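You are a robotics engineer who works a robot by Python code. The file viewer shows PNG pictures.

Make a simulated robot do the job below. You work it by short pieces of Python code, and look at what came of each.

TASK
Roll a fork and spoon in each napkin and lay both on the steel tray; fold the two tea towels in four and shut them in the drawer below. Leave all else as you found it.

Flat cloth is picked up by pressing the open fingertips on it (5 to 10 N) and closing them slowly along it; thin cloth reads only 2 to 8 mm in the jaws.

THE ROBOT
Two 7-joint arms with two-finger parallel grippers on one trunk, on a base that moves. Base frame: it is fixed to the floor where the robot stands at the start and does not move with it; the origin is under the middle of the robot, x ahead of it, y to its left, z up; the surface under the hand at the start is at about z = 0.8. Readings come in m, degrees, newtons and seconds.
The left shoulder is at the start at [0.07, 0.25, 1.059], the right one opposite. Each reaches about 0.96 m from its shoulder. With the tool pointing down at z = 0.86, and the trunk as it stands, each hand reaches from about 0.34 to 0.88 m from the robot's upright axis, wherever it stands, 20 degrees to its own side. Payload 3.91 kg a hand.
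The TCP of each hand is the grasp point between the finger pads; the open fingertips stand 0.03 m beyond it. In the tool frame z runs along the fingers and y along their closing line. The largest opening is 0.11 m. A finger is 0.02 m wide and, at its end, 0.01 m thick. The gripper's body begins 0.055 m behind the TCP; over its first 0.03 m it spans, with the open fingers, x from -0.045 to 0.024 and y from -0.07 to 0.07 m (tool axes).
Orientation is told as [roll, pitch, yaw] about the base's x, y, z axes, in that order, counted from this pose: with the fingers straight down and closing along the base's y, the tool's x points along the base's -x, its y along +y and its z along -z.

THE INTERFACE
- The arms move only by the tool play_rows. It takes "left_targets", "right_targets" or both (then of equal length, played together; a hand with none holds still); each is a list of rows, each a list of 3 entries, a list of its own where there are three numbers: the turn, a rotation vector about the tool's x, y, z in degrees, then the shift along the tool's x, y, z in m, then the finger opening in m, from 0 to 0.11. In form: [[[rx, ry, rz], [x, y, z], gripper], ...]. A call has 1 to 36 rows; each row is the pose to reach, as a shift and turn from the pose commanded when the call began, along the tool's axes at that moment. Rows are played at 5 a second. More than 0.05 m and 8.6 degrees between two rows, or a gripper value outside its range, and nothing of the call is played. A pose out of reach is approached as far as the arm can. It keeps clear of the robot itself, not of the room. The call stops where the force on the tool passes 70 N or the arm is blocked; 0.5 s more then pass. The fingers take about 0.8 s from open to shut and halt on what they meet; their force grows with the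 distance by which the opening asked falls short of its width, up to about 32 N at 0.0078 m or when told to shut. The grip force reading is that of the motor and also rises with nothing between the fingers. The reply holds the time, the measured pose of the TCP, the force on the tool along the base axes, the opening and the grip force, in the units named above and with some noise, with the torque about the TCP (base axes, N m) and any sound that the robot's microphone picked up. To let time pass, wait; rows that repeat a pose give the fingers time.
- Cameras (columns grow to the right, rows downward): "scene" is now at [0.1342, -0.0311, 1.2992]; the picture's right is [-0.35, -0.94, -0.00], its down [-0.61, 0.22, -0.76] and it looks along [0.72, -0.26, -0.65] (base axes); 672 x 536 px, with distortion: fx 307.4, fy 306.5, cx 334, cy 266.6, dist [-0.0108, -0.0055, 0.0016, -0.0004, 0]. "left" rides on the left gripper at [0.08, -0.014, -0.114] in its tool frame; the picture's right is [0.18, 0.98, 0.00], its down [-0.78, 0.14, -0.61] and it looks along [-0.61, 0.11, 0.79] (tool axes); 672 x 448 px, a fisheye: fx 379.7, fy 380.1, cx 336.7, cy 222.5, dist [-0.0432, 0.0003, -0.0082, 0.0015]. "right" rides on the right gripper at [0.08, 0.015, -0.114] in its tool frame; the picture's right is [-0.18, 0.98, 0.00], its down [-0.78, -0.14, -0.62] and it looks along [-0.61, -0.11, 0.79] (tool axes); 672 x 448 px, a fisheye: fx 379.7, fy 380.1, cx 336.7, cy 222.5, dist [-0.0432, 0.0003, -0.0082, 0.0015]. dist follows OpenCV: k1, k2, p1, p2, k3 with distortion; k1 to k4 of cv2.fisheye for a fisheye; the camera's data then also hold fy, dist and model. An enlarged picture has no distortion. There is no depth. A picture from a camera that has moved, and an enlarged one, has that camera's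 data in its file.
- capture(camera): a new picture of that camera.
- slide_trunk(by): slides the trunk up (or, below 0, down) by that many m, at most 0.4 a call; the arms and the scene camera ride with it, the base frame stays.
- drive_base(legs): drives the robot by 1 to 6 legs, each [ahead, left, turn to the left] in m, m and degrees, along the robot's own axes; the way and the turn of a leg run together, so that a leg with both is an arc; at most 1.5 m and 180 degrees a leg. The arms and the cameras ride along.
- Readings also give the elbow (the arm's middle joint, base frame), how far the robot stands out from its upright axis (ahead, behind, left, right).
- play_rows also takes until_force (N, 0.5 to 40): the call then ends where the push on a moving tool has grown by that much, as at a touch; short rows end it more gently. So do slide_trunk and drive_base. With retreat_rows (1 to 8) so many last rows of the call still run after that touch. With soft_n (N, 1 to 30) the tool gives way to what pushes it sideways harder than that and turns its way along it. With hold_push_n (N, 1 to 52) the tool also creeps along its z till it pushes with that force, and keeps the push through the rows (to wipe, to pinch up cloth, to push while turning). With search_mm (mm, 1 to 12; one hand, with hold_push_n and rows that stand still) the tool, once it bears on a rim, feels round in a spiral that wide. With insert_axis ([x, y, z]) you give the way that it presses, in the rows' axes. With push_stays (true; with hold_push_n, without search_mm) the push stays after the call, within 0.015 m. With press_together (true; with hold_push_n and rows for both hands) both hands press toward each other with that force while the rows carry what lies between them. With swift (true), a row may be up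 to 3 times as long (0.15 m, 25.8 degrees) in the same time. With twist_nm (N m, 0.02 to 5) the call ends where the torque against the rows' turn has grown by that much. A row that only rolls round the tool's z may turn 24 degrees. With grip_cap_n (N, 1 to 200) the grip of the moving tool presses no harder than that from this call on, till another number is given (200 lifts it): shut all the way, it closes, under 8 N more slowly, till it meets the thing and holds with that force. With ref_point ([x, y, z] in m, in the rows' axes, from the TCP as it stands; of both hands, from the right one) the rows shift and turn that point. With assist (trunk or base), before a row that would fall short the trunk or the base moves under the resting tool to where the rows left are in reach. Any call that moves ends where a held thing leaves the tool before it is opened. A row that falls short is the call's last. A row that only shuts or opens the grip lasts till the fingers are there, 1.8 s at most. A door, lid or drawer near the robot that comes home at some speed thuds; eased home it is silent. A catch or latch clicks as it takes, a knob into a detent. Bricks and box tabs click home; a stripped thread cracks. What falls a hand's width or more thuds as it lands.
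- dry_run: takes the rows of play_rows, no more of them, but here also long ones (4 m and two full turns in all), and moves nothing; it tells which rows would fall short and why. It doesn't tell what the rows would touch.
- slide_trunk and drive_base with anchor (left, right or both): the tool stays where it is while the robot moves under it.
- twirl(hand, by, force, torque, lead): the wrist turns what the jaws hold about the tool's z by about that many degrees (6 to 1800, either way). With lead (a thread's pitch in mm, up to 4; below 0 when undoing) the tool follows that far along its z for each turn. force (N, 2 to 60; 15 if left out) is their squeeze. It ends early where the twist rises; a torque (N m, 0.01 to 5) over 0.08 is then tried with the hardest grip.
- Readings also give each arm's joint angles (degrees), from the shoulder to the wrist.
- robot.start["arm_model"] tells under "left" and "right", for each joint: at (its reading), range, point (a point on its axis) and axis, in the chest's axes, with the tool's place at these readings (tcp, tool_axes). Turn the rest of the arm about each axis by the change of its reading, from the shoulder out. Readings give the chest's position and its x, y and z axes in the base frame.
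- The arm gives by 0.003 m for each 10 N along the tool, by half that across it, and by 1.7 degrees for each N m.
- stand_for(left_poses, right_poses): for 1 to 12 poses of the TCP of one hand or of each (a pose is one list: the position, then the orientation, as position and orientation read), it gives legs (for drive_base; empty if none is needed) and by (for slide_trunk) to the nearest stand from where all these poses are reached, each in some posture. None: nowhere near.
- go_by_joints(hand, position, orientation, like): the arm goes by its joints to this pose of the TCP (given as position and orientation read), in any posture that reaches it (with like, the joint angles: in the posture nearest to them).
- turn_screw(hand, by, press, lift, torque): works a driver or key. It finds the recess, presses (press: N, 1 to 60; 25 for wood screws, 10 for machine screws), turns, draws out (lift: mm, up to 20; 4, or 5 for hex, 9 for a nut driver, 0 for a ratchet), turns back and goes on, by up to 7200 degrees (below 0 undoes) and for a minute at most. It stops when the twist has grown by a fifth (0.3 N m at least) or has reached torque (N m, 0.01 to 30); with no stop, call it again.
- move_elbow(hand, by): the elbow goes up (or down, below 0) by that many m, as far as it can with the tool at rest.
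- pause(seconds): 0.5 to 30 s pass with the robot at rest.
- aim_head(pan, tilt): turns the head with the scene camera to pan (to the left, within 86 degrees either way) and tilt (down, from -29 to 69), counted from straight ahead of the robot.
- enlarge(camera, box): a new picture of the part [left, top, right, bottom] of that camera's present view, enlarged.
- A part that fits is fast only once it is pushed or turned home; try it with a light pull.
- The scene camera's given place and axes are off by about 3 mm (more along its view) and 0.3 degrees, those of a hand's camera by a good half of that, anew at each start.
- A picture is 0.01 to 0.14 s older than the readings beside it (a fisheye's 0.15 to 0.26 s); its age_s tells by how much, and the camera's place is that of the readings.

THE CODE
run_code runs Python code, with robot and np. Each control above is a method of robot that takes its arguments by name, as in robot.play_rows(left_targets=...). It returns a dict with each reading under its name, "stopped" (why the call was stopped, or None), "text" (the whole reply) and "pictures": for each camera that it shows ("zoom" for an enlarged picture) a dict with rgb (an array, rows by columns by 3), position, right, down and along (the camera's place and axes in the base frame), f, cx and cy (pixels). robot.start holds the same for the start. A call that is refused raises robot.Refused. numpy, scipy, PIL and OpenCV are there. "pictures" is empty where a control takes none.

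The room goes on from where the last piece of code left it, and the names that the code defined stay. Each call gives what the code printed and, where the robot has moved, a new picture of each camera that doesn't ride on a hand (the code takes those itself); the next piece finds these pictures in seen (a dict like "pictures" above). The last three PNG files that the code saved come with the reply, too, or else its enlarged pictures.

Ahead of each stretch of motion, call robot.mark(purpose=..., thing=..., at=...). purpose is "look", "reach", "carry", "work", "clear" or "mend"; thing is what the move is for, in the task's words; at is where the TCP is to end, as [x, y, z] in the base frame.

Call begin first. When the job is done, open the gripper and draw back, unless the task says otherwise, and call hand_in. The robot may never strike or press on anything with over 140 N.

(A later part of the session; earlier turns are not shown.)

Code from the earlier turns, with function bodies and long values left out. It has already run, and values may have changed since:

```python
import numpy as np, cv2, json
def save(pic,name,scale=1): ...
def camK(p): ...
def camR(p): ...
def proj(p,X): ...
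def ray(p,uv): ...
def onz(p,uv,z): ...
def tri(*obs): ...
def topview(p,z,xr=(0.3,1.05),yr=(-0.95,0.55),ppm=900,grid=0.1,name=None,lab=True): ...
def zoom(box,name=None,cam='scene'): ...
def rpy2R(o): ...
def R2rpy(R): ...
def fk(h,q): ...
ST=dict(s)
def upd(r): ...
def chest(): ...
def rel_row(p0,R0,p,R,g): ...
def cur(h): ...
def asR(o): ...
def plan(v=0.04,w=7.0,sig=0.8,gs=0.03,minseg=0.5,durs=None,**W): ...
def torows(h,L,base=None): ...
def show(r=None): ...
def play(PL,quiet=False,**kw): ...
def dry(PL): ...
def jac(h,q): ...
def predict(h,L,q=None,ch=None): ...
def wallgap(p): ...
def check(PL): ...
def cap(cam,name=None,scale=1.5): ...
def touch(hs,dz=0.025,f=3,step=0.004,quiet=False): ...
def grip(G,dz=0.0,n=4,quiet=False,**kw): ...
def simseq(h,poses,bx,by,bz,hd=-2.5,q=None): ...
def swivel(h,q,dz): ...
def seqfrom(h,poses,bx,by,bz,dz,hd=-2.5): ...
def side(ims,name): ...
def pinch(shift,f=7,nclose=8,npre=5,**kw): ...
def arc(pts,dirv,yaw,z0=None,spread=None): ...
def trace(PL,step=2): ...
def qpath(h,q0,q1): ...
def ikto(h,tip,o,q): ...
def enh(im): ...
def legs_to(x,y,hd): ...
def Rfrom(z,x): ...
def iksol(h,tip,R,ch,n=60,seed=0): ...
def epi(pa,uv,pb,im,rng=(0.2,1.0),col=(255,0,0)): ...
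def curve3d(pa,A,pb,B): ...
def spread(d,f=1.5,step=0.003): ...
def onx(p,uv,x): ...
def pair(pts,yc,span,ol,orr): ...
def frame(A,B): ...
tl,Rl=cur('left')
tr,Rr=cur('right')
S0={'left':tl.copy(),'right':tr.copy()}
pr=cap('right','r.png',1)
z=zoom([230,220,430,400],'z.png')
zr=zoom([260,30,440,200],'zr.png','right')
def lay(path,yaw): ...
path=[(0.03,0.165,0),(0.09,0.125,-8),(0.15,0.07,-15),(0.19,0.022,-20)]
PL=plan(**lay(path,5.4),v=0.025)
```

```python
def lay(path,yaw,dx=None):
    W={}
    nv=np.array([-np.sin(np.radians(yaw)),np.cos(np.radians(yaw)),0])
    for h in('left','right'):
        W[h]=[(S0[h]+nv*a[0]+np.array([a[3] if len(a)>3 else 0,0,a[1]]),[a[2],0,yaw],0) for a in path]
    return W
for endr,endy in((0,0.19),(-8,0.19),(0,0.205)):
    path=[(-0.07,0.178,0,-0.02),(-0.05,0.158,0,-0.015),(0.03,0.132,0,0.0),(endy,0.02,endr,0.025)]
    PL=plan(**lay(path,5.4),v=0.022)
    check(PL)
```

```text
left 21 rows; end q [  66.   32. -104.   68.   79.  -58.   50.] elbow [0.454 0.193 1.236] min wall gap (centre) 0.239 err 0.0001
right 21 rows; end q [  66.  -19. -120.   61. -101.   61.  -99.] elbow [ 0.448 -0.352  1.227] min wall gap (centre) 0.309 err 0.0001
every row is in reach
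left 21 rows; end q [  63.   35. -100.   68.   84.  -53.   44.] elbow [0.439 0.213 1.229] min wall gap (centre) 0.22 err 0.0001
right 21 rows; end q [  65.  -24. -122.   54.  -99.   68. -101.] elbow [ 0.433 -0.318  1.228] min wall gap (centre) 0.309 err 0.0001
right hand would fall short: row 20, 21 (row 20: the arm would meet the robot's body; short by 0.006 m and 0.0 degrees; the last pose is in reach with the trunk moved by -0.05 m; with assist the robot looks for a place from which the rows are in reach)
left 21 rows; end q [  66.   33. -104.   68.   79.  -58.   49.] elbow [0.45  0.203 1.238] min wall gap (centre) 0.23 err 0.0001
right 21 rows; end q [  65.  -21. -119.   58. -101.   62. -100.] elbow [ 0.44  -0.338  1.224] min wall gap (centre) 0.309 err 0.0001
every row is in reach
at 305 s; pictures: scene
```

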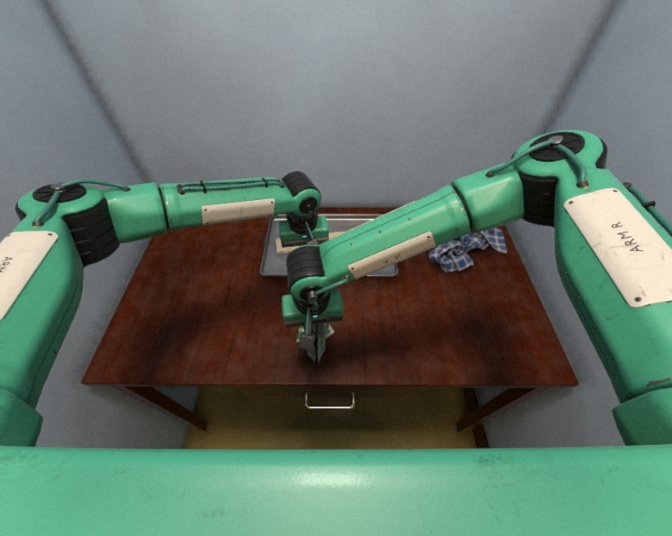

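```python
robot.mark(purpose='work',thing='green tea towel',at=list(map(float,PL['right'][-1][0]+[0,0,0.03])))
r=play(PL)
ps=cap('scene');pl=cap('left','l.png',1);pr=cap('right','r.png',1)
z=zoom([200,250,380,410],'z.png')
```

```text
stopped: None | t 310.2
left tip [0.6881 0.0015 0.8201] rpy [0.1, -0.3, 5.6] F [-0.1, -0.1, 1.1] open 0.0035 gf 31.9 
    q [65.7, 33.7, -103.4, 69.8, 77.7, -58.1, 50.4] elbow [0.446, 0.2051, 1.241]
right tip [ 0.4878 -0.0178  0.8234] rpy [0.0, -0.2, 5.1] F [-0.5, -0.2, -0.1] open 0.0106 gf 32.4 
    q [61.8, -19.5, -113.9, 58.5, -107.6, 65.3, -100.3] elbow [0.432, -0.3509, 1.2049]
base [0.0454, -0.2325, -2.5] chest [0.0498, -0.2308, 1.3867] out [0.69, 0.29, 0.54, 0.32]
{"left joints allow a turn about the tool's z of": [220.0, -120.0], "right joints allow a turn about the tool's z of": [230.0, -70.0]}
at 310 s; pictures: scene, l.png, r.png, z.png
```

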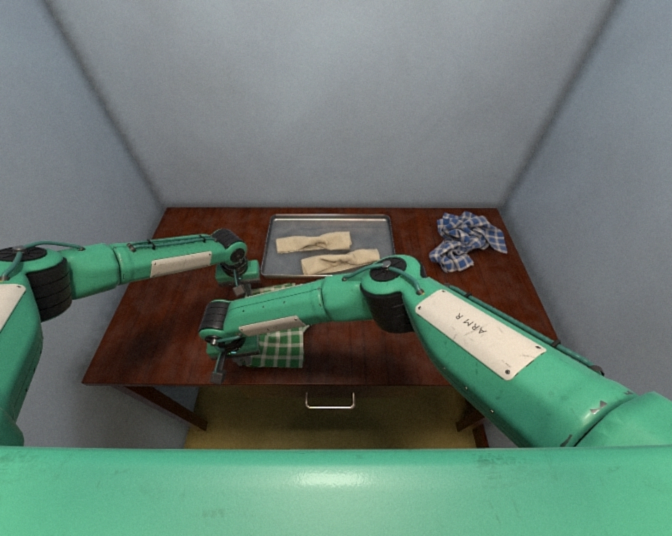

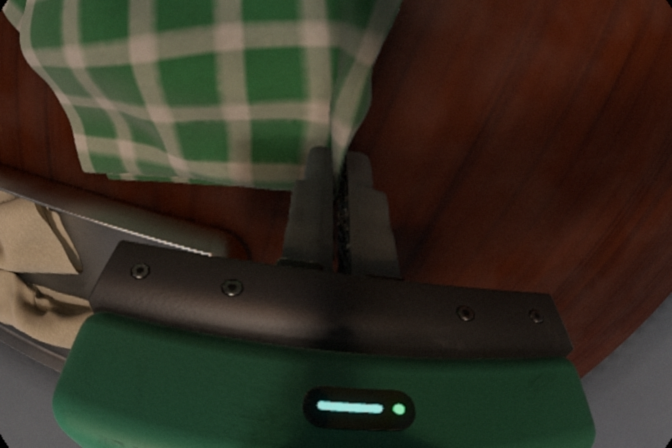

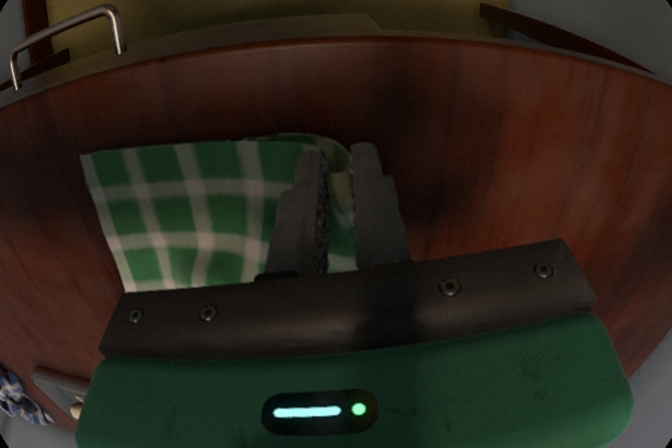

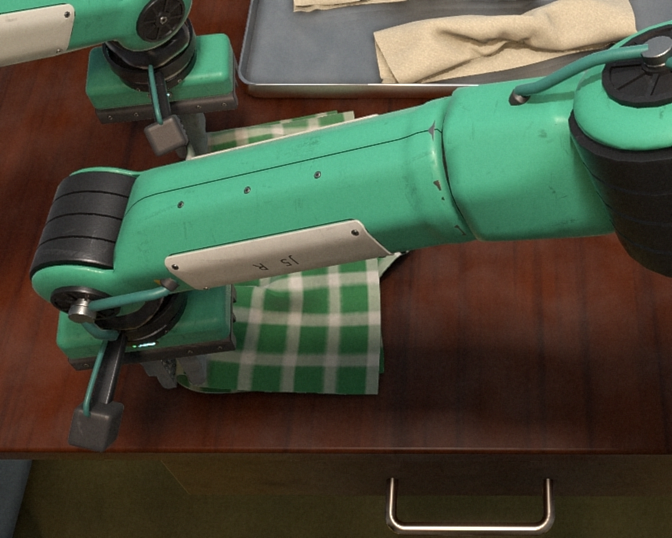

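```python
tl,Rl=cur('left');tr,Rr=cur('right')
robot.mark(purpose='clear',thing='green tea towel',at=[0.50,-0.42,1.03])
r=grip({'left':0.026,'right':0.032},dz=0.0,n=3,quiet=True)
PL=plan(left=[(tl+[0,0.005,0.05],None,0.03),([0.66,0.07,0.99],[0,0,0],0.046)],right=[(tr+[0,0.005,0.05],None,0.034),([0.52,-0.42,1.0],[0,0,0],0.046)],v=[0.02,0.04])
check(PL)
r=play(PL)
ps=cap('scene');
z=zoom([200,255,350,395],'z.png')
topview(z,0.81,(0.40,0.80),(-0.3,0.12),1800,0.05,'t.png');
```

```text
left 16 rows; end q [  79.   51. -101.   92.   82.  -71.   45.] elbow [0.401 0.305 1.333] min wall gap (centre) 0.13 err 0.0
right 16 rows; end q [  87.   41. -113.  114. -103.   68. -106.] elbow [ 0.407 -0.743  1.362] min wall gap (centre) 0.17 err 0.0001
every row is in reach
stopped: None | t 315.5
left tip [0.6606 0.0681 0.9908] rpy [0.2, 0.0, 0.3] F [0.4, 0.2, 0.6] open 0.0448 gf 0.0 
    q [79.5, 51.7, -101.0, 92.8, 81.9, -71.2, 46.0] elbow [0.397, 0.303, 1.3359]
right tip [ 0.5208 -0.4208  0.9998] rpy [0.0, -0.2, 0.5] F [-0.1, -0.1, -0.3] open 0.0448 gf 0.1 
    q [86.4, 40.7, -112.5, 114.8, -104.1, 68.7, -105.7] elbow [0.4049, -0.747, 1.3602]
base [0.0454, -0.2325, -2.5] chest [0.0495, -0.2324, 1.387] out [0.66, 0.29, 0.63, 0.58]
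{"left joints allow a turn about the tool's z of": [210.0, -120.0], "right joints allow a turn about the tool's z of": [280.0, -70.0]}
at 316 s; pictures: scene, z.png, t.png
```

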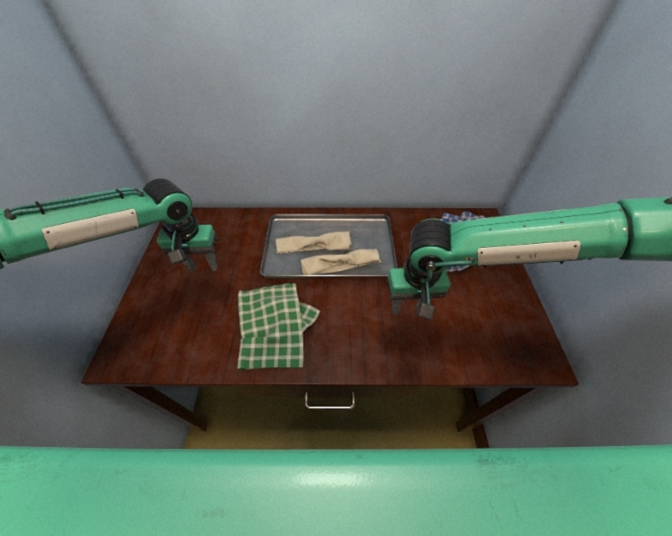

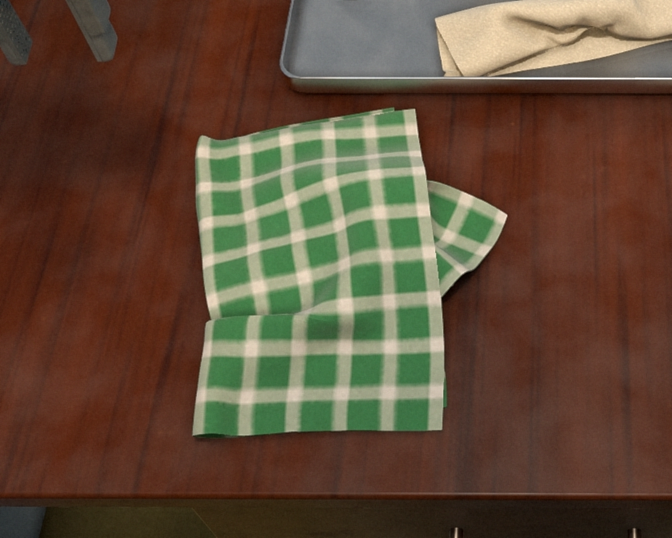

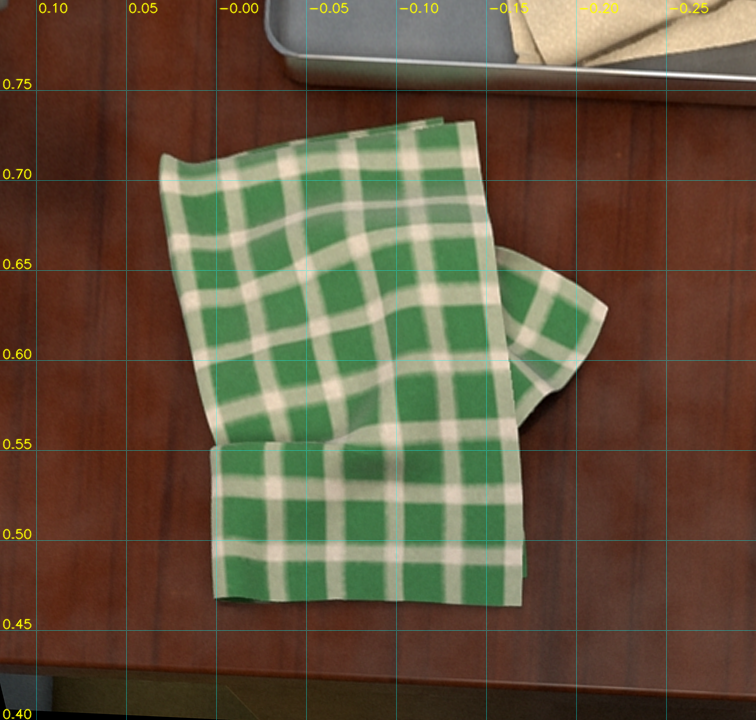

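```python
za=zoom([230,275,330,375],'za.png')
pl=cap('left');pr=cap('right')
side([pl['rgb'],pr['rgb']],'h.png')
print(proj(pl,np.array([[0.6,-0.1,0.81],[0.47,-0.1,0.81],[0.72,-0.1,0.81]])),proj(pr,np.array([[0.6,-0.17,0.81],[0.47,-0.17,0.81],[0.72,-0.17,0.81]])))
```

```text
[[ 160.07175259  -14.96809593]
 [ 184.39217156 -137.58251039]
 [ 155.12024012  104.77368967]] [[576.826353   117.64453019]
 [581.11314548   2.58590729]
 [562.35657408 205.8926392 ]]
at 316 s; pictures: za.png, h.png
```

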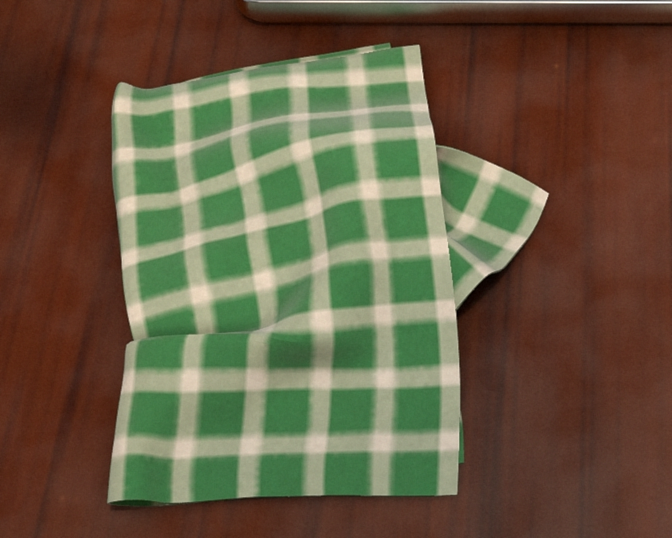

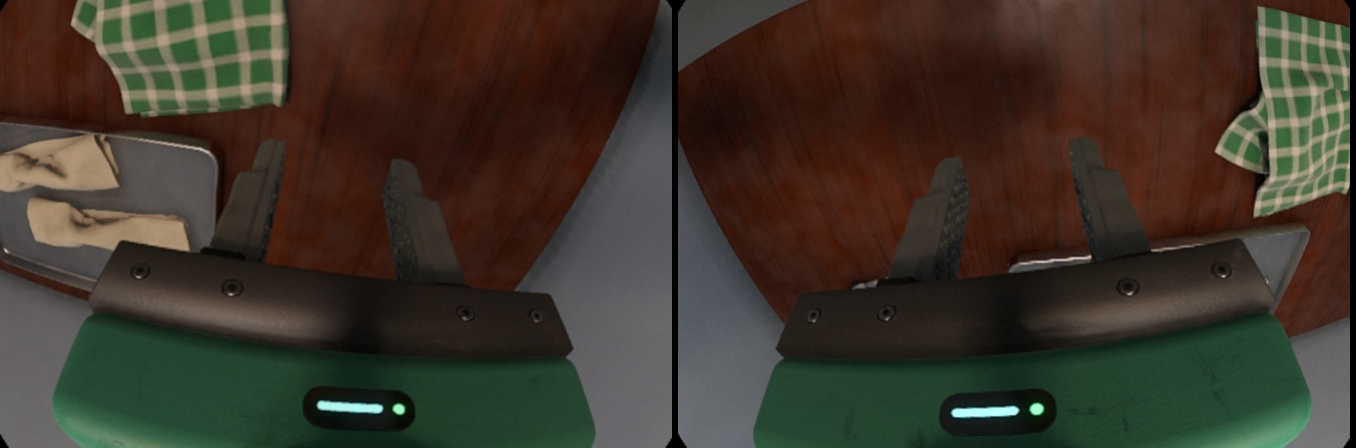

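```python
zr=zoom([510,0,672,230],'zr.png','right')
zr2=zoom([525,80,625,190],'zr2.png','right')
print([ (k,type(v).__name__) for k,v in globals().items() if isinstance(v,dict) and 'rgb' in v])
import os;print(sorted(os.listdir('.')))
```

```text
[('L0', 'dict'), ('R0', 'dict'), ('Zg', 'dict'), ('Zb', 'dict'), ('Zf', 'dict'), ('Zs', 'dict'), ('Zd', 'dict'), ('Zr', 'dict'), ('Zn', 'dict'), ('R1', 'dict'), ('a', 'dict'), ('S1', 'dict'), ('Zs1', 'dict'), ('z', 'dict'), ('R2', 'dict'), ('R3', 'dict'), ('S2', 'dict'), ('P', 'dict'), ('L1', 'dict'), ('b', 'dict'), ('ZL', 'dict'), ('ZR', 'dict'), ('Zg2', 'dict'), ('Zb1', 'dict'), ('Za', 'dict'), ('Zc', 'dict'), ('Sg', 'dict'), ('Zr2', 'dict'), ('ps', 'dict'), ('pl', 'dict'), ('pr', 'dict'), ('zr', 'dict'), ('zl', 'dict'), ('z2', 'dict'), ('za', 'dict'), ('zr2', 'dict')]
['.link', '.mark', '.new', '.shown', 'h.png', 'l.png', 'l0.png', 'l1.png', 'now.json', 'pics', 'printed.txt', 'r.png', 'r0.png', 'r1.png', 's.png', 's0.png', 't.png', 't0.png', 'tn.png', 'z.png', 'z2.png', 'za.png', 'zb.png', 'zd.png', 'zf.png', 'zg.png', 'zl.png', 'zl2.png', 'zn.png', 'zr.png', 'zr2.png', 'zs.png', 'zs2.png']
at 316 s; pictures: zr.png, zr2.png
```

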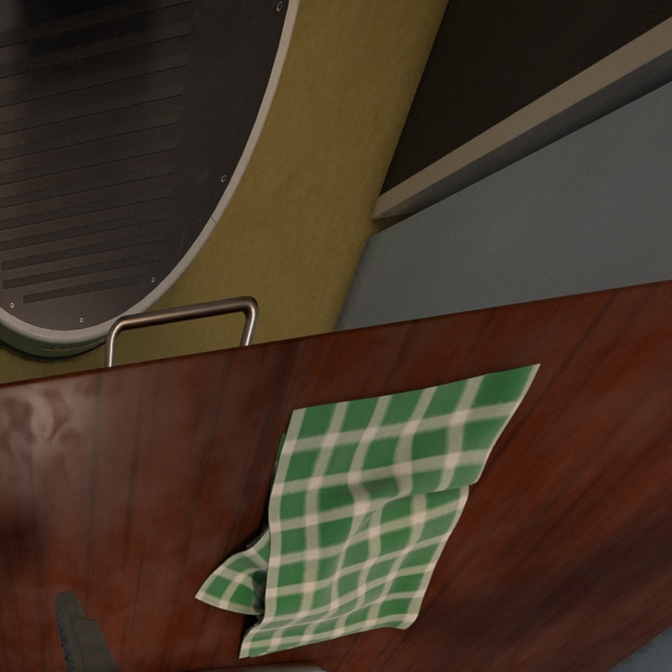

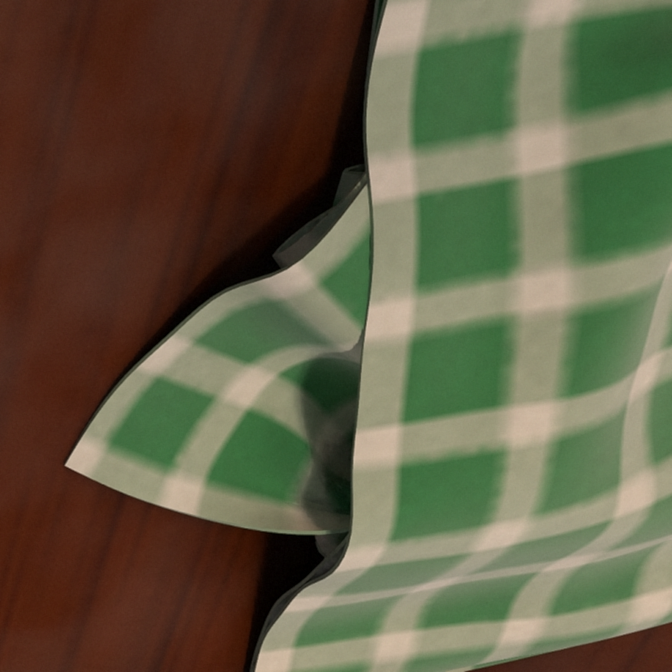

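```python
print('T1',tri((za,(457,494)),(zr,(294,409))),onz(za,(457,494),0.803),onz(zr,(294,409),0.803))
print('T2',tri((za,(463,462)),(zr,(283,435))),onz(za,(463,462),0.801))
print('spine near',tri((za,(108,503)),(zr,(540,364))),onz(za,(108,503),0.806))
print('B1',tri((za,(548,195)),(zr,(195,597))))
print(onz(za,(240,0),0.8))
# arm postures for a lay centred at y=-0.04
for bx,by in((0.045,-0.2325),(0.0,-0.2325)):
  print('base',bx,by)
  for h,y in(('left',0.11),('right',-0.19)):
    simseq(h,[([0.48,y,0.81],[0,0,0]),([0.44,y,1.10],[0,-20,0]),([0.43,y,1.33],[0,-45,0]),([0.68,y,1.06],[0,-20,0]),([0.58,y,0.96],[0,-20,0]),([0.45,y,0.82],[0,-25,0])],bx,by,1.386)
```

```text
T1 (array([ 0.4712, -0.1674,  0.7997]), array([0.0042, 0.0042])) [ 0.46584589 -0.16931944  0.803     ] [ 0.47463891 -0.16720936  0.803     ]
T2 (array([ 0.4882, -0.1701,  0.7993]), array([0.0049, 0.0049])) [ 0.48266162 -0.17192244  0.801     ]
spine near (array([0.4724, 0.0024, 0.8096]), array([0.0051, 0.0051])) [0.46846322 0.00168789 0.806     ]
B1 (array([ 0.6363, -0.2177,  0.8047]), array([0.0047, 0.0047]))
[ 0.77750941 -0.03249525  0.8       ]
base 0.045 -0.2325
   left [0.48 0.11 0.81] [0, 0, 0] q [  60.   60. -111.  103.   59.  -51.   60.] elb [0.32 0.34 1.27] gap 0.095 err 0.0
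   left [0.44 0.11 1.1 ] [0, -20, 0] q [ 80.  89. -99. 145.  56. -70.  65.] elb [0.17 0.41 1.38] gap 0.031 err 0.0
   left [0.43 0.11 1.33] [0, -45, 0] q [104.  99. -72. 155.  80. -82.  59.] elb [0.09 0.42 1.38] gap 0.03 err 0.0
   left [0.68 0.11 1.06] [0, -20, 0] q [ 79.  62. -95. 104.  66. -64.  50.] elb [0.34 0.35 1.35] gap 0.03 err 0.0
   left [0.58 0.11 0.96] [0, -20, 0] q [  68.   68. -100.  114.   49.  -56.   64.] elb [0.29 0.37 1.32] gap 0.067 err 0.0
   left [0.45 0.11 0.82] [0, -25, 0] q [  45.   67. -105.  115.    8.  -48.   93.] elb [0.26 0.37 1.26] gap 0.064 err 0.0
   right [ 0.48 -0.19  0.81] [0, 0, 0] q [  64.    5. -115.   84. -116.   63.  -91.] elb [ 0.46 -0.52  1.21] gap 0.182 err 0.0
   right [ 0.44 -0.19  1.1 ] [0, -20, 0] q [  88.    7. -103.  123. -116.   89.  -64.] elb [ 0.5  -0.53  1.37] gap 0.379 err 0.0
   right [ 0.43 -0.19  1.33] [0, -45, 0] q [ 111.    3.  -84.  131. -106.  107.  -57.] elb [ 0.47 -0.5   1.54] gap 0.39 err 0.0
   right [ 0.68 -0.19  1.06] [0, -20, 0] q [  85.    8. -102.   85. -114.   73.  -99.] elb [ 0.5  -0.53  1.35] gap 0.361 err 0.0
   right [ 0.58 -0.19  0.96] [0, -20, 0] q [  77.    8. -109.   96. -127.   72.  -83.] elb [ 0.49 -0.54  1.29] gap 0.377 err 0.0
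   right [ 0.45 -0.19  0.82] [0, -25, 0] q [  61.    4. -122.   98. -151.   75.  -63.] elb [ 0.45 -0.51  1.19] gap 0.379 err 0.0
base 0.0 -0.2325
   left [0.48 0.11 0.81] [0, 0, 0] q [  62.   56. -109.   96.   65.  -51.   54.] elb [0.3  0.33 1.27] gap 0.111 err 0.0
   left [0.44 0.11 1.1 ] [0, -20, 0] q [ 82.  84. -98. 138.  59. -70.  63.] elb [0.16 0.41 1.37] gap 0.037 err 0.0
   left [0.43 0.11 1.33] [0, -45, 0] q [103.  93. -77. 150.  74. -81.  60.] elb [0.09 0.42 1.39] gap 0.032 err 0.0
   left [0.68 0.11 1.06] [0, -20, 0] q [ 81.  58. -95.  95.  69. -63.  46.] elb [0.32 0.33 1.35] gap 0.032 err 0.0
   left [0.58 0.11 0.96] [0, -20, 0] q [  71.   64. -100.  107.   54.  -55.   60.] elb [0.27 0.36 1.32] gap 0.082 err 0.0
   left [0.45 0.11 0.82] [0, -25, 0] q [  48.   65. -104.  111.   15.  -46.   88.] elb [0.23 0.36 1.26] gap 0.076 err 0.0
   right [ 0.48 -0.19  0.81] [0, 0, 0] q [  65.    4. -114.   77. -111.   62.  -98.] elb [ 0.42 -0.51  1.21] gap 0.181 err 0.0
   right [ 0.44 -0.19  1.1 ] [0, -20, 0] q [  90.    9. -103.  118. -115.   84.  -70.] elb [ 0.45 -0.54  1.39] gap 0.372 err 0.0
   right [ 0.43 -0.19  1.33] [0, -45, 0] q [ 113.    7.  -88.  127. -109.  101.  -64.] elb [ 0.42 -0.53  1.54] gap 0.374 err 0.0
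   right [ 0.68 -0.19  1.06] [0, -20, 0] q [  86.    5. -103.   75. -110.   70. -106.] elb [ 0.45 -0.52  1.35] gap 0.359 err 0.0
   right [ 0.58 -0.19  0.96] [0, -20, 0] q [  79.    7. -110.   88. -123.   68.  -89.] elb [ 0.44 -0.53  1.3 ] gap 0.385 err 0.0
   right [ 0.45 -0.19  0.82] [0, -25, 0] q [  63.    4. -121.   93. -148.   70.  -67.] elb [ 0.41 -0.51  1.2 ] gap 0.385 err 0.0
at 316 s; pictures: none, as the robot has not moved
```

```python
q0=np.array(ST['left_joint angles'])
for dz in(0.10,0.16,0.22):
  q=swivel('left',q0,dz);print('dz',dz,q.round(0))
  y=0.11
  simseq('left',[([0.47,-0.14,0.81],[0,0,0]),([0.48,y,0.85],[0,0,0]),([0.44,y,1.10],[0,-10,0]),([0.43,y,1.31],[0,-15,0]),([0.68,y,1.06],[0,-10,0]),([0.58,y,0.96],[0,-10,0]),([0.45,y,0.82],[0,-20,0])],0.045,-0.2325,1.386,q=q)
y=-0.19
simseq('right',[([0.48,y,0.85],[0,0,0]),([0.44,y,1.10],[0,-10,0]),([0.43,y,1.31],[0,-15,0]),([0.68,y,1.06],[0,-10,0]),([0.58,y,0.96],[0,-10,0]),([0.45,y,0.82],[0,-20,0])],0.045,-0.2325,1.386)
```

```text
dz 0.1 [ 101.   44. -135.   93.   98.  -53.   46.]
   left [ 0.47 -0.14  0.81] [0, 0, 0] q [  78.   19. -136.  101.   63.  -46.  100.] elb [0.5  0.12 1.3 ] gap 0.169 err 0.0
   left [0.48 0.11 0.85] [0, 0, 0] q [  93.   48. -153.  108.   65.  -33.   75.] elb [0.41 0.29 1.39] gap 0.142 err 0.0
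   left [0.44 0.11 1.1 ] [0, -10, 0] q [ 146.   73. -167.  140.   72.  -60.   66.] elb [0.22 0.39 1.48] gap 0.05 err 0.0
   left [0.43 0.11 1.31] [0, -15, 0] q [ 184.   77. -161.  140.  104.  -86.   55.] elb [0.15 0.4  1.48] gap 0.037 err 0.0
   left [0.68 0.11 1.06] [0, -10, 0] q [ 117.   45. -148.   97.   99.  -44.   45.] elb [0.4  0.28 1.5 ] gap 0.046 err 0.0
   left [0.58 0.11 0.96] [0, -10, 0] q [ 110.   47. -156.  109.   73.  -34.   69.] elb [0.4  0.29 1.47] gap 0.142 err 0.0
   left [0.45 0.11 0.82] [0, -20, 0] q [  76.   58. -142.  115.   12.  -44.  109.] elb [0.35 0.34 1.32] gap 0.097 err 0.0
dz 0.16 [ 108.   38. -147.   93.  107.  -45.   44.]
   left [ 0.47 -0.14  0.81] [0, 0, 0] q [  85.   11. -147.  101.   65.  -35.  108.] elb [0.52 0.06 1.34] gap 0.202 err 0.0
   left [0.48 0.11 0.85] [0, 0, 0] q [ 100.   34. -169.  108.   61.  -19.   91.] elb [0.46 0.22 1.42] gap 0.211 err 0.0
   left [0.44 0.11 1.1 ] [0, -10, 0] q [ 149.   36. -188.  140.   66.  -23.   86.] elb [0.32 0.25 1.65] gap 0.167 err 0.0
   left [0.43 0.11 1.31] [0, -15, 0] q [ 191.   35. -188.  140.  126.  -44.   34.] elb [0.09 0.25 1.71] gap 0.201 err 0.0
   left [0.68 0.11 1.06] [0, -10, 0] q [ 124.   31. -167.   97.  120.  -29.   36.] elb [0.43 0.2  1.56] gap 0.202 err 0.0
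   left [0.58 0.11 0.96] [0, -10, 0] q [ 116.    8. -191.  109.  116.    8.   56.] elb [0.49 0.06 1.54] gap 0.232 err 0.0
   left [0.45 0.11 0.82] [0, -20, 0] q [  84.   -9. -204.  115.  159.   53.   34.] elb [ 0.51 -0.05  1.33] gap 0.396 err 0.0
dz 0.22 [ 108.   38. -147.   93.  107.  -45.   44.]
   left [ 0.47 -0.14  0.81] [0, 0, 0] q [  85.   11. -147.  101.   65.  -35.  108.] elb [0.52 0.06 1.34] gap 0.202 err 0.0
   left [0.48 0.11 0.85] [0, 0, 0] q [ 100.   34. -169.  108.   61.  -19.   91.] elb [0.46 0.22 1.42] gap 0.211 err 0.0
   left [0.44 0.11 1.1 ] [0, -10, 0] q [ 149.   36. -188.  140.   66.  -23.   86.] elb [0.32 0.25 1.65] gap 0.167 err 0.0
   left [0.43 0.11 1.31] [0, -15, 0] q [ 191.   35. -188.  140.  126.  -44.   34.] elb [0.09 0.25 1.71] gap 0.201 err 0.0
   left [0.68 0.11 1.06] [0, -10, 0] q [ 124.   31. -167.   97.  120.  -29.   36.] elb [0.43 0.2  1.56] gap 0.202 err 0.0
   left [0.58 0.11 0.96] [0, -10, 0] q [ 116.    8. -191.  109.  116.    8.   56.] elb [0.49 0.06 1.54] gap 0.232 err 0.0
   left [0.45 0.11 0.82] [0, -20, 0] q [  84.   -9. -204.  115.  159.   53.   34.] elb [ 0.51 -0.05  1.33] gap 0.396 err 0.0
   right [ 0.48 -0.19  0.85] [0, 0, 0] q [  68.    6. -114.   90. -114.   66.  -89.] elb [ 0.47 -0.52  1.23] gap 0.181 err 0.0
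   right [ 0.44 -0.19  1.1 ] [0, -10, 0] q [  89.    9. -100.  119. -106.   84.  -71.] elb [ 0.5  -0.54  1.38] gap 0.372 err 0.0
   right [ 0.43 -0.19  1.31] [0, -15, 0] q [106.   9. -81. 120. -84.  97. -72.] elb [ 0.48 -0.54  1.5 ] gap 0.371 err 0.0
   right [ 0.68 -0.19  1.06] [0, -10, 0] q [  84.    6.  -99.   78. -103.   76. -108.] elb [ 0.5  -0.52  1.34] gap 0.356 err 0.0
   right [ 0.58 -0.19  0.96] [0, -10, 0] q [  77.    8. -106.   91. -114.   72.  -93.] elb [ 0.49 -0.54  1.29] gap 0.378 err 0.0
   right [ 0.45 -0.19  0.82] [0, -20, 0] q [  62.    5. -120.   97. -146.   72.  -67.] elb [ 0.45 -0.52  1.19] gap 0.378 err 0.0
at 316 s; pictures: none, as the robot has not moved
```

```python
robot.mark(purpose='mend',thing='green tea towel',at=[0.474,-0.143,0.875])
PL=plan(left=[([0.50,-0.12,0.90],[0,0,0],0.044),([0.474,-0.143,0.845],[0,0,0],0.044)],v=[0.045,0.03])
check(PL)
r=play(PL)
pl=cap('left','l.png',1.5)
t,R=cur('left')
im=topview(pl,0.799,(0.43,0.56),(-0.22,-0.06),4500,0.01,'t.png')
```

```text
left 11 rows; end q [  63.   31. -109.  105.   56.  -67.   88.] elbow [0.445 0.193 1.219] min wall gap (centre) 0.133 err 0.0001
every row is in reach
stopped: None | t 318.9
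left tip [ 0.4722 -0.1409  0.8447] rpy [0.3, 0.3, -0.2] F [0.2, 0.3, 0.6] open 0.0448 gf 0.1 
    q [62.9, 31.9, -109.2, 106.3, 55.9, -67.3, 88.1] elbow [0.4421, 0.194, 1.221]
right tip [ 0.5208 -0.4213  0.9999] rpy [0.0, -0.3, 0.5] F [-0.4, 0.2, -0.3] open 0.0448 gf 0.1 
    q [86.5, 40.6, -112.5, 114.8, -103.9, 68.8, -105.7] elbow [0.4049, -0.747, 1.3602]
base [0.0454, -0.2325, -2.5] chest [0.049, -0.2335, 1.386] out [0.53, 0.29, 0.52, 0.58]
{"left joints allow a turn about the tool's z of": [280.0, -160.0]}
at 319 s; pictures: scene, l.png, t.png
```

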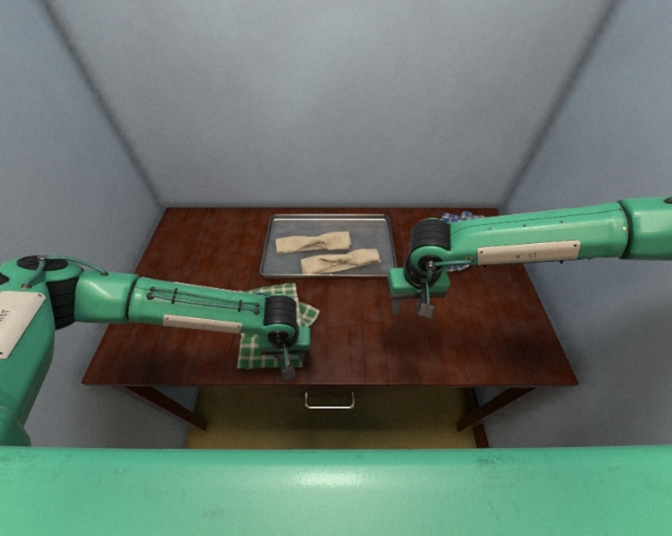

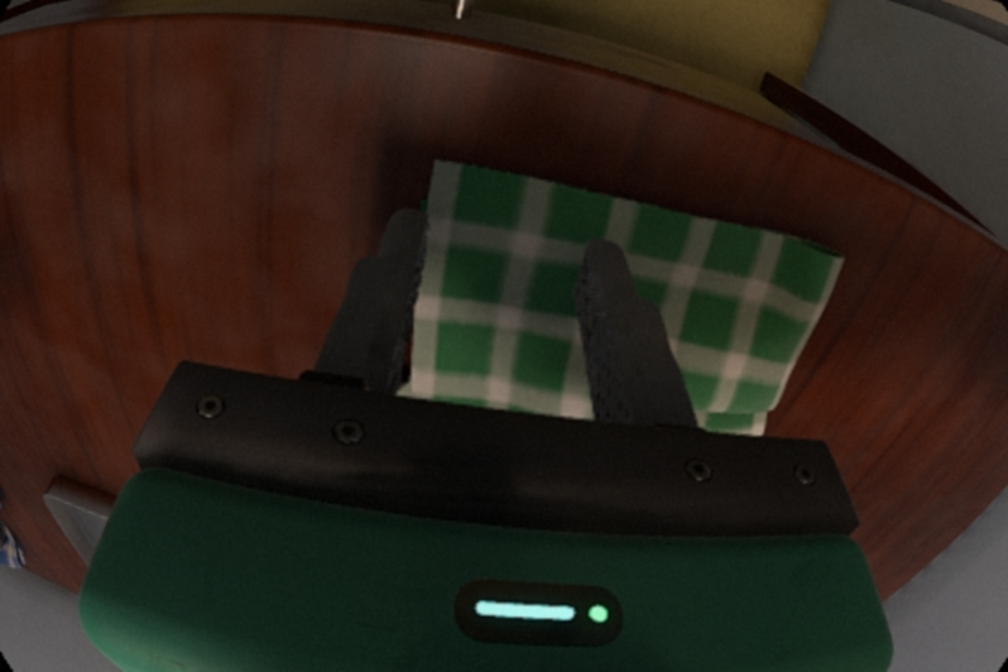

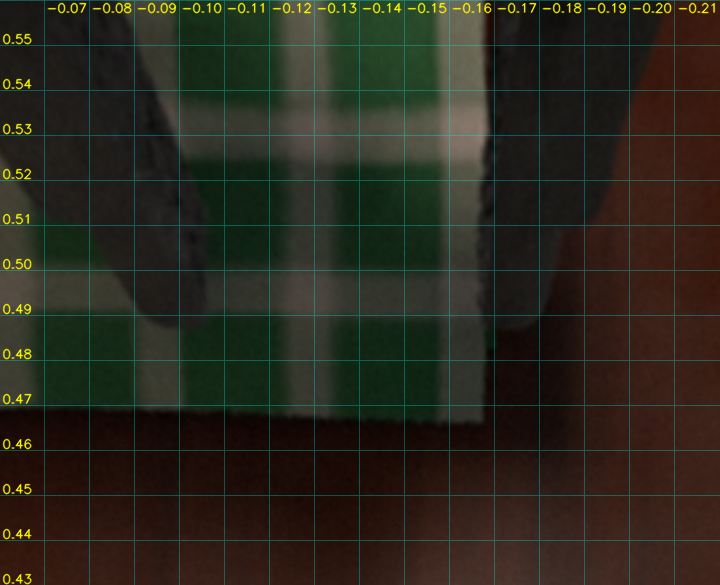

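```python
robot.mark(purpose='mend',thing='green tea towel',at=[0.474,-0.116,0.83])
r=play(plan(left=[([0.4745,-0.138,0.812],[0,0,0],0.044)],v=0.02,sig=0.5),quiet=True)
r=touch(['left'],dz=0.02,f=3,quiet=True);print(r['stopped'],cur('left')[0])
r=pinch({'left':[0,0.02,0]},f=7,nclose=9,npre=3)
pl=cap('left','l.png',1.5)
```

```text
stopped in row 5 (left hand): the force on the tool changed by as much as was asked; the commanded pose now lies on the row's line, as far along as the tool got [ 0.47439982 -0.13845236  0.80090005]
stopped: None | t 324.6
left tip [ 0.4749 -0.1197  0.8005] rpy [-0.4, -0.5, 0.1] F [0.4, -1.1, 7.4] open 0.0035 gf 3.7 
    q [59.5, 33.1, -110.7, 101.6, 52.4, -61.7, 86.0] elbow [0.428, 0.2022, 1.205]
right tip [ 0.5206 -0.4215  1.0002] rpy [0.0, -0.3, 0.5] F [-0.3, 0.1, -0.2] open 0.0448 gf 0.0 
    q [86.5, 40.6, -112.5, 114.8, -103.9, 68.8, -105.7] elbow [0.4048, -0.7468, 1.36]
base [0.0454, -0.2325, -2.5] chest [0.0483, -0.234, 1.3862] out [0.53, 0.29, 0.53, 0.58]
{'left_mean force': [0.23, -1.23, 7.1], 'right_mean force': [-0.4, 0.06, -0.22], "left joints allow a turn about the tool's z of": [280.0, -160.0]}
at 325 s; pictures: scene, l.png
```

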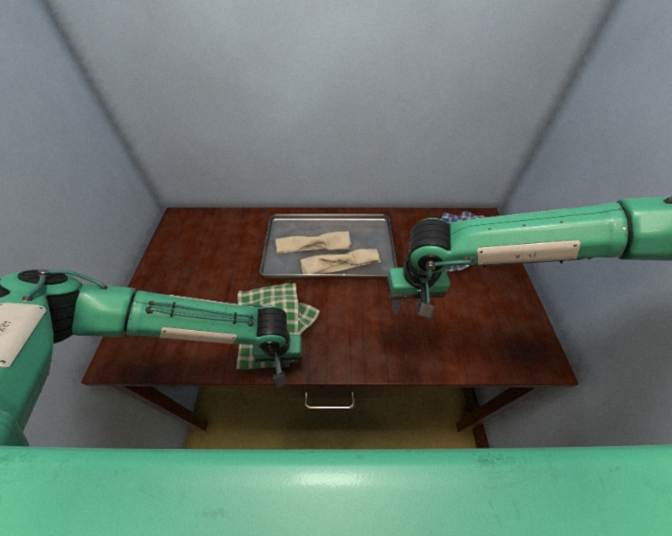

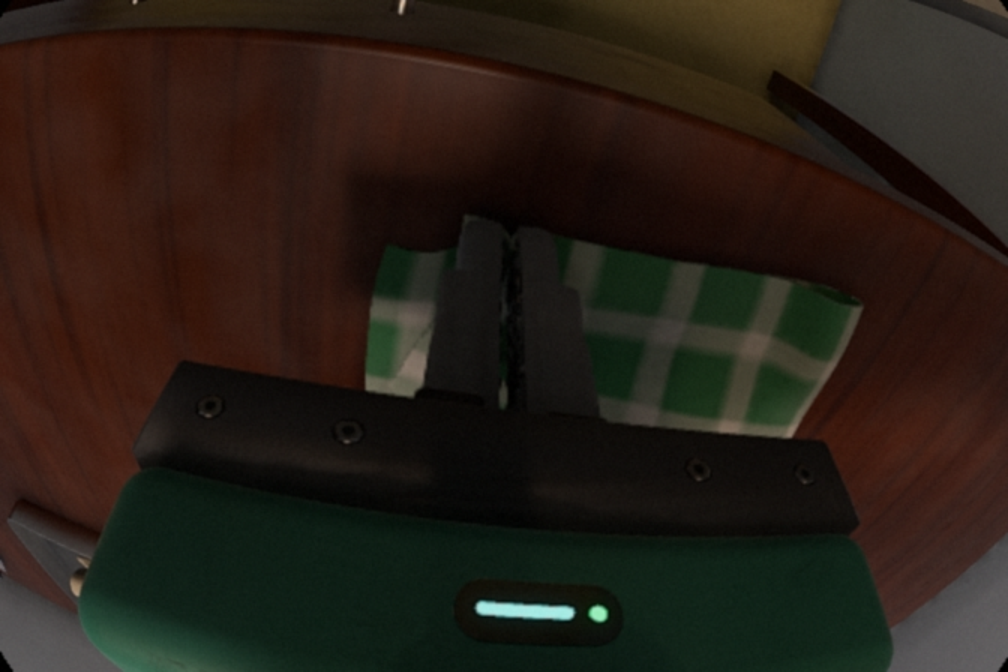

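```python
robot.mark(purpose='mend',thing='green tea towel',at=[0.475,0.065,0.93])
PL=plan(left=[([0.475,-0.117,0.818],None,0),([0.475,-0.07,0.885],None,0),([0.475,0.0,0.915],None,0),([0.475,0.07,0.90],None,0),(None,None,0)],
        right=[([0.52,-0.41,0.995],None,0.044),([0.515,-0.35,0.96],None,0.044),([0.51,-0.28,0.92],None,0.044),([0.50,-0.19,0.88],None,0.044),([0.497,-0.15,0.85],None,0.044)],v=[0.008,0.025,0.025,0.03,0.025])
check(PL)
r=play(PL)
pl=cap('left','l.png',1);pr=cap('right','r.png',1.5)
im=topview(pr,0.803,(0.44,0.57),(-0.22,-0.06),4500,0.01,'t.png')
```

```text
left 17 rows; end q [  70.   63. -112.  116.   61.  -60.   66.] elbow [0.327 0.352 1.312] min wall gap (centre) 0.085 err 0.0001
right 17 rows; end q [  68.    0. -113.   82. -111.   66.  -92.] elbow [ 0.471 -0.485  1.227] min wall gap (centre) 0.168 err 0.0001
every row is in reach
stopped: None | t 329.1
left tip [0.4756 0.0711 0.8977] rpy [-0.4, 0.0, 0.1] F [0.1, 0.1, 0.5] open 0.0026 gf 32.3 
    q [69.3, 63.0, -110.7, 116.4, 61.0, -60.3, 65.6] elbow [0.324, 0.3531, 1.3101]
right tip [ 0.4971 -0.1486  0.8496] rpy [0.0, -0.3, 0.5] F [-0.3, 0.0, -0.2] open 0.0448 gf 0.0 
    q [67.3, 0.3, -112.3, 83.0, -112.3, 66.6, -91.1] elbow [0.469, -0.487, 1.225]
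base [0.0454, -0.2325, -2.5] chest [0.049, -0.231, 1.386] out [0.52, 0.29, 0.68, 0.32]
{"left joints allow a turn about the tool's z of": [250.0, -110.0], "right joints allow a turn about the tool's z of": [300.0, -80.0]}
at 329 s; pictures: scene, l.png, r.png, t.png
```

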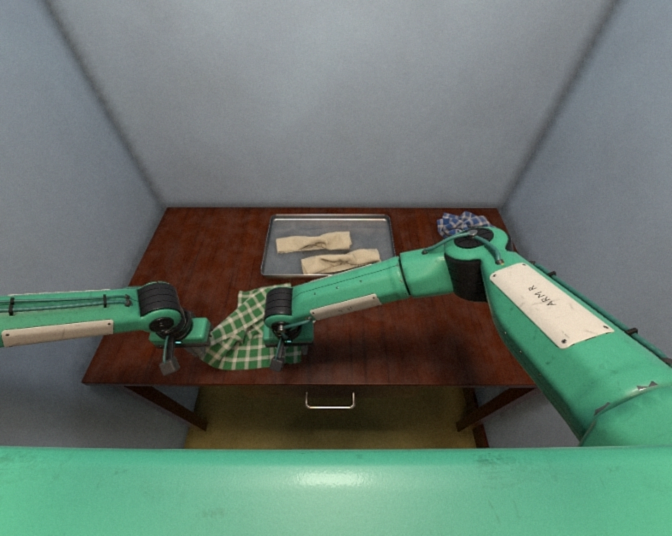

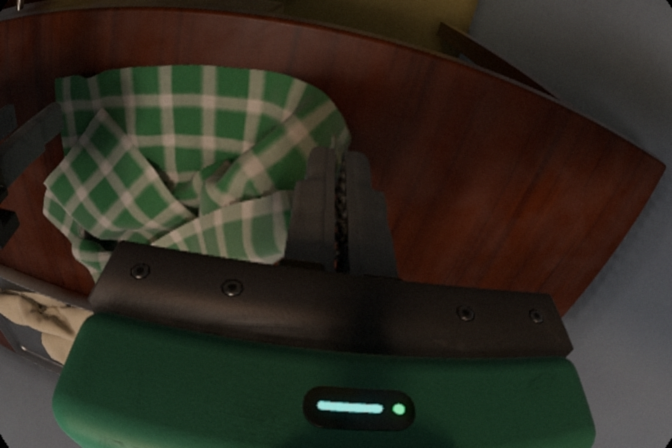

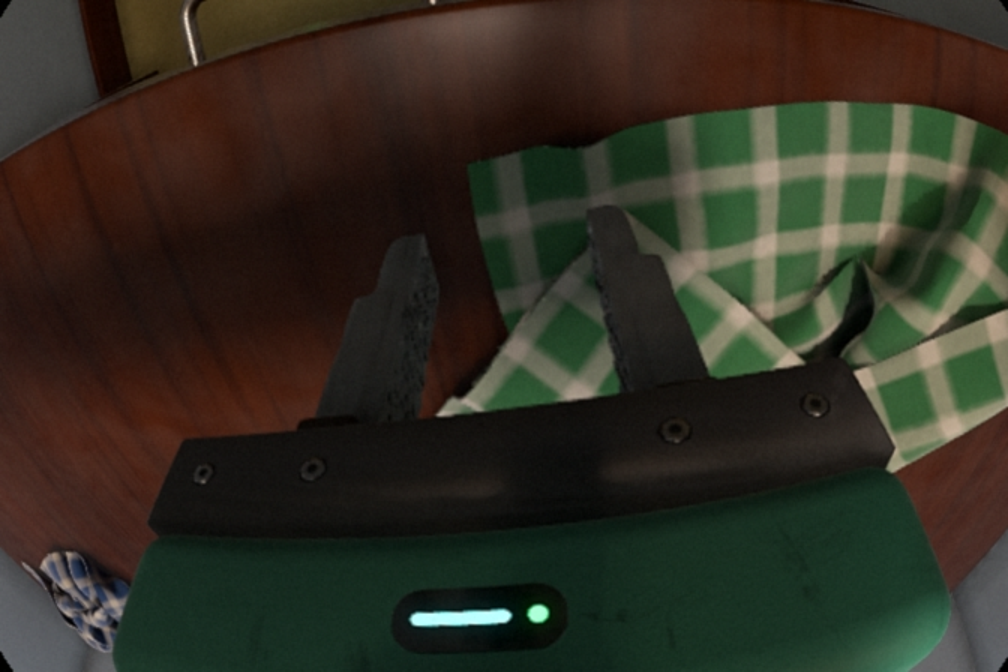

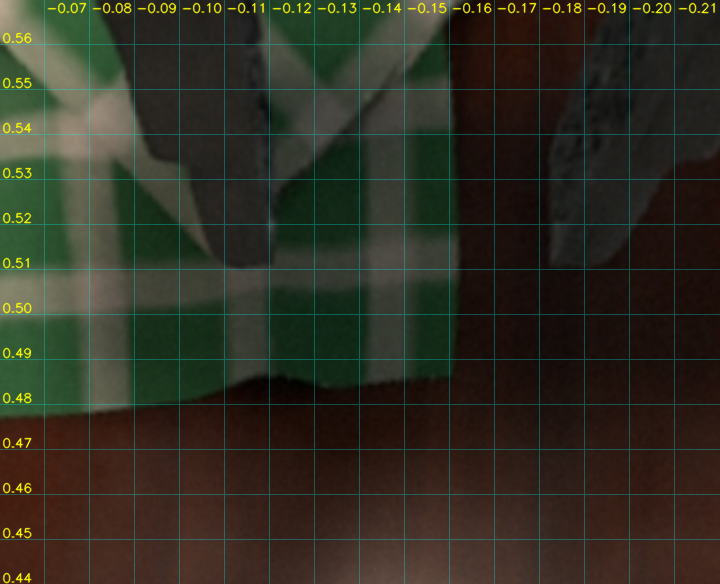

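```python
robot.mark(purpose='mend',thing='green tea towel',at=[0.493,-0.111,0.835])
r=play(plan(right=[([0.493,-0.131,0.816],[0,0,0],0.044)],left=[([0.475,0.066,0.895],None,0)],v=0.02,sig=0.5),quiet=True)
r=touch(['right'],dz=0.02,f=3,quiet=True);print(r['stopped'],cur('right')[0])
r=pinch({'right':[0,0.012,0]},f=7,nclose=9,npre=3)
pr=cap('right','r.png',1.5)
```

```text
stopped in row 5 (right hand): the force on the tool changed by as much as was asked; the commanded pose now lies on the row's line, as far along as the tool got [ 0.49335236 -0.13090472  0.80390023]
stopped: None | t 335.2
left tip [0.4747 0.0658 0.8952] rpy [-0.4, 0.0, 0.1] F [0.1, 0.3, 1.1] open 0.0026 gf 31.9 
    q [70.1, 62.0, -112.2, 116.2, 60.7, -59.8, 66.8] elbow [0.3301, 0.3491, 1.3099]
right tip [ 0.494  -0.1187  0.8037] rpy [0.0, -0.1, -0.3] F [-0.1, -1.0, 4.7] open 0.0026 gf 31.7 
    q [62.3, -5.2, -113.7, 72.7, -113.1, 63.8, -93.1] elbow [0.4521, -0.447, 1.196]
base [0.0454, -0.2325, -2.5] chest [0.0482, -0.2309, 1.3867] out [0.5, 0.29, 0.68, 0.31]
{'left_mean force': [0.19, 0.01, 0.99], 'right_mean force': [-0.24, -1.52, 6.2], "right joints allow a turn about the tool's z of": [290.0, -80.0]}
at 335 s; pictures: scene, r.png
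```

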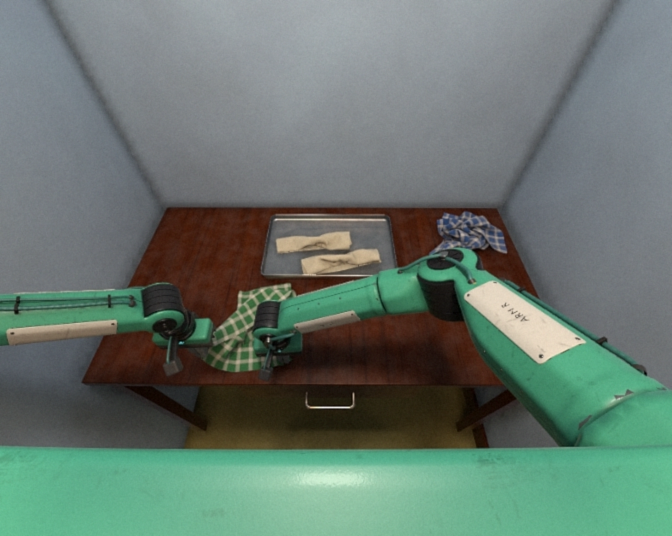

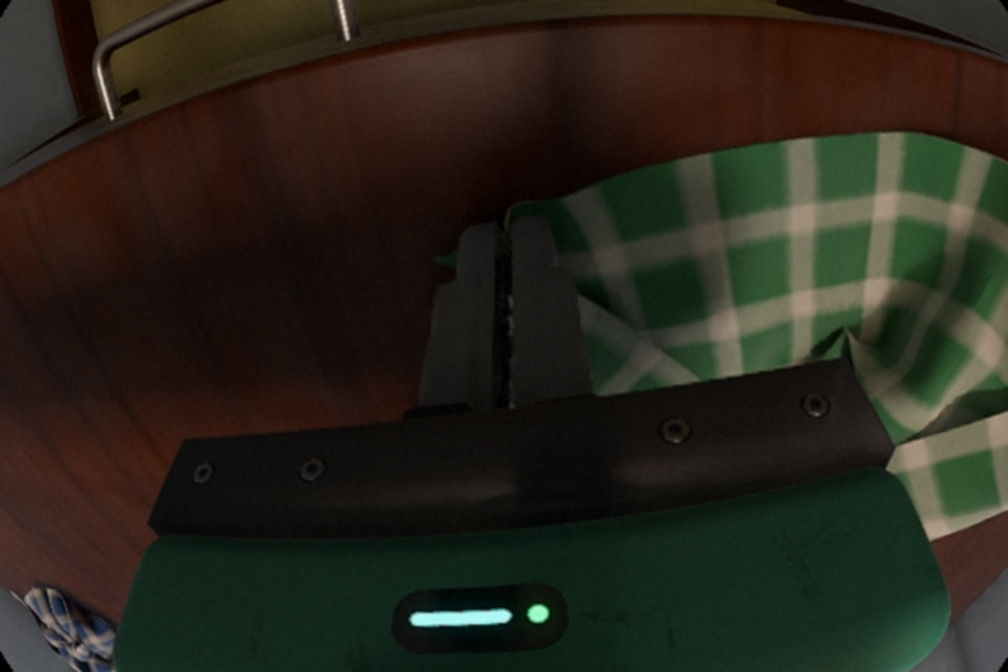

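```python
tl,_=cur('left');tr,_=cur('right')
YC=-0.235
W=pair([(0.47,1.05),(0.45,1.26)],YC,0.235,[0,-5,-2.6],[0,-5,-2.6])
W['left']=[(tl+[0,-0.005,0.0],None,0),([0.475,-0.02,0.92],None,0)]+W['left']
W['right']=[(tr+[0,0,0.02],None,0),([0.478,-0.245,0.92],None,0)]+W['right']
PL=plan(**W,v=[0.01,0.035,0.04,0.04])
check(PL);trace(PL,4)
```

```text
left 19 rows; end q [101.  41. -85. 132. 100. -94.  91.] elbow [0.444 0.252 1.449] min wall gap (centre) 0.087 err 0.0001
right 19 rows; end q [108.  37. -92. 130. -78.  88. -87.] elbow [ 0.408 -0.721  1.49 ] min wall gap (centre) 0.191 err 0.0001
every row is in reach
left 0 [0.475 0.065 0.895] [-0.  0.  0.] q [  70.   61. -112.  116.   61.  -60.   67.] elb [0.33 0.35 1.31] gap 0.087
left 4 [0.475 0.032 0.904] [-0. -0.  0.] q [  70.   58. -111.  117.   61.  -62.   71.] elb [0.35 0.34 1.3 ] gap 0.101
left 8 [ 0.475 -0.043  0.951] [-0. -1. -1.] q [  73.   50. -108.  122.   62.  -70.   81.] elb [0.4 0.3 1.3] gap 0.137
left 12 [ 0.472 -0.116  1.077] [-0. -5. -3.] q [  84.   41. -100.  130.   73.  -83.   90.] elb [0.45 0.25 1.35] gap 0.181
left 16 [ 0.458 -0.118  1.23 ] [-0. -5. -3.] q [ 98.  42. -87. 133.  95. -92.  91.] elb [0.45 0.25 1.43] gap 0.179
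left 18 [ 0.455 -0.118  1.26 ] [-0. -5. -3.] q [101.  41. -85. 132. 100. -94.  91.] elb [0.44 0.25 1.45] gap 0.18
right 0 [ 0.494 -0.119  0.806] [ 0. -0. -0.] q [  62.   -5. -114.   72. -113.   64.  -94.] elb [ 0.45 -0.45  1.2 ] gap 0.47
right 4 [ 0.488 -0.164  0.858] [-0. -0. -0.] q [  68.    3. -112.   87. -113.   67.  -89.] elb [ 0.47 -0.5   1.23] gap 0.415
right 8 [ 0.475 -0.27   0.951] [-0. -1. -1.] q [  78.   20. -111.  110. -112.   71.  -86.] elb [ 0.47 -0.62  1.3 ] gap 0.298
right 12 [ 0.462 -0.351  1.077] [-0. -5. -3.] q [  91.   35. -107.  128. -105.   77.  -85.] elb [ 0.43 -0.71  1.39] gap 0.204
right 16 [ 0.448 -0.353  1.23 ] [-0. -5. -3.] q [105.  37. -94. 131. -83.  86. -86.] elb [ 0.41 -0.72  1.47] gap 0.192
right 18 [ 0.445 -0.352  1.26 ] [-0. -5. -3.] q [108.  37. -92. 130. -78.  88. -87.] elb [ 0.41 -0.72  1.49] gap 0.191
at 335 s; pictures: scene
```

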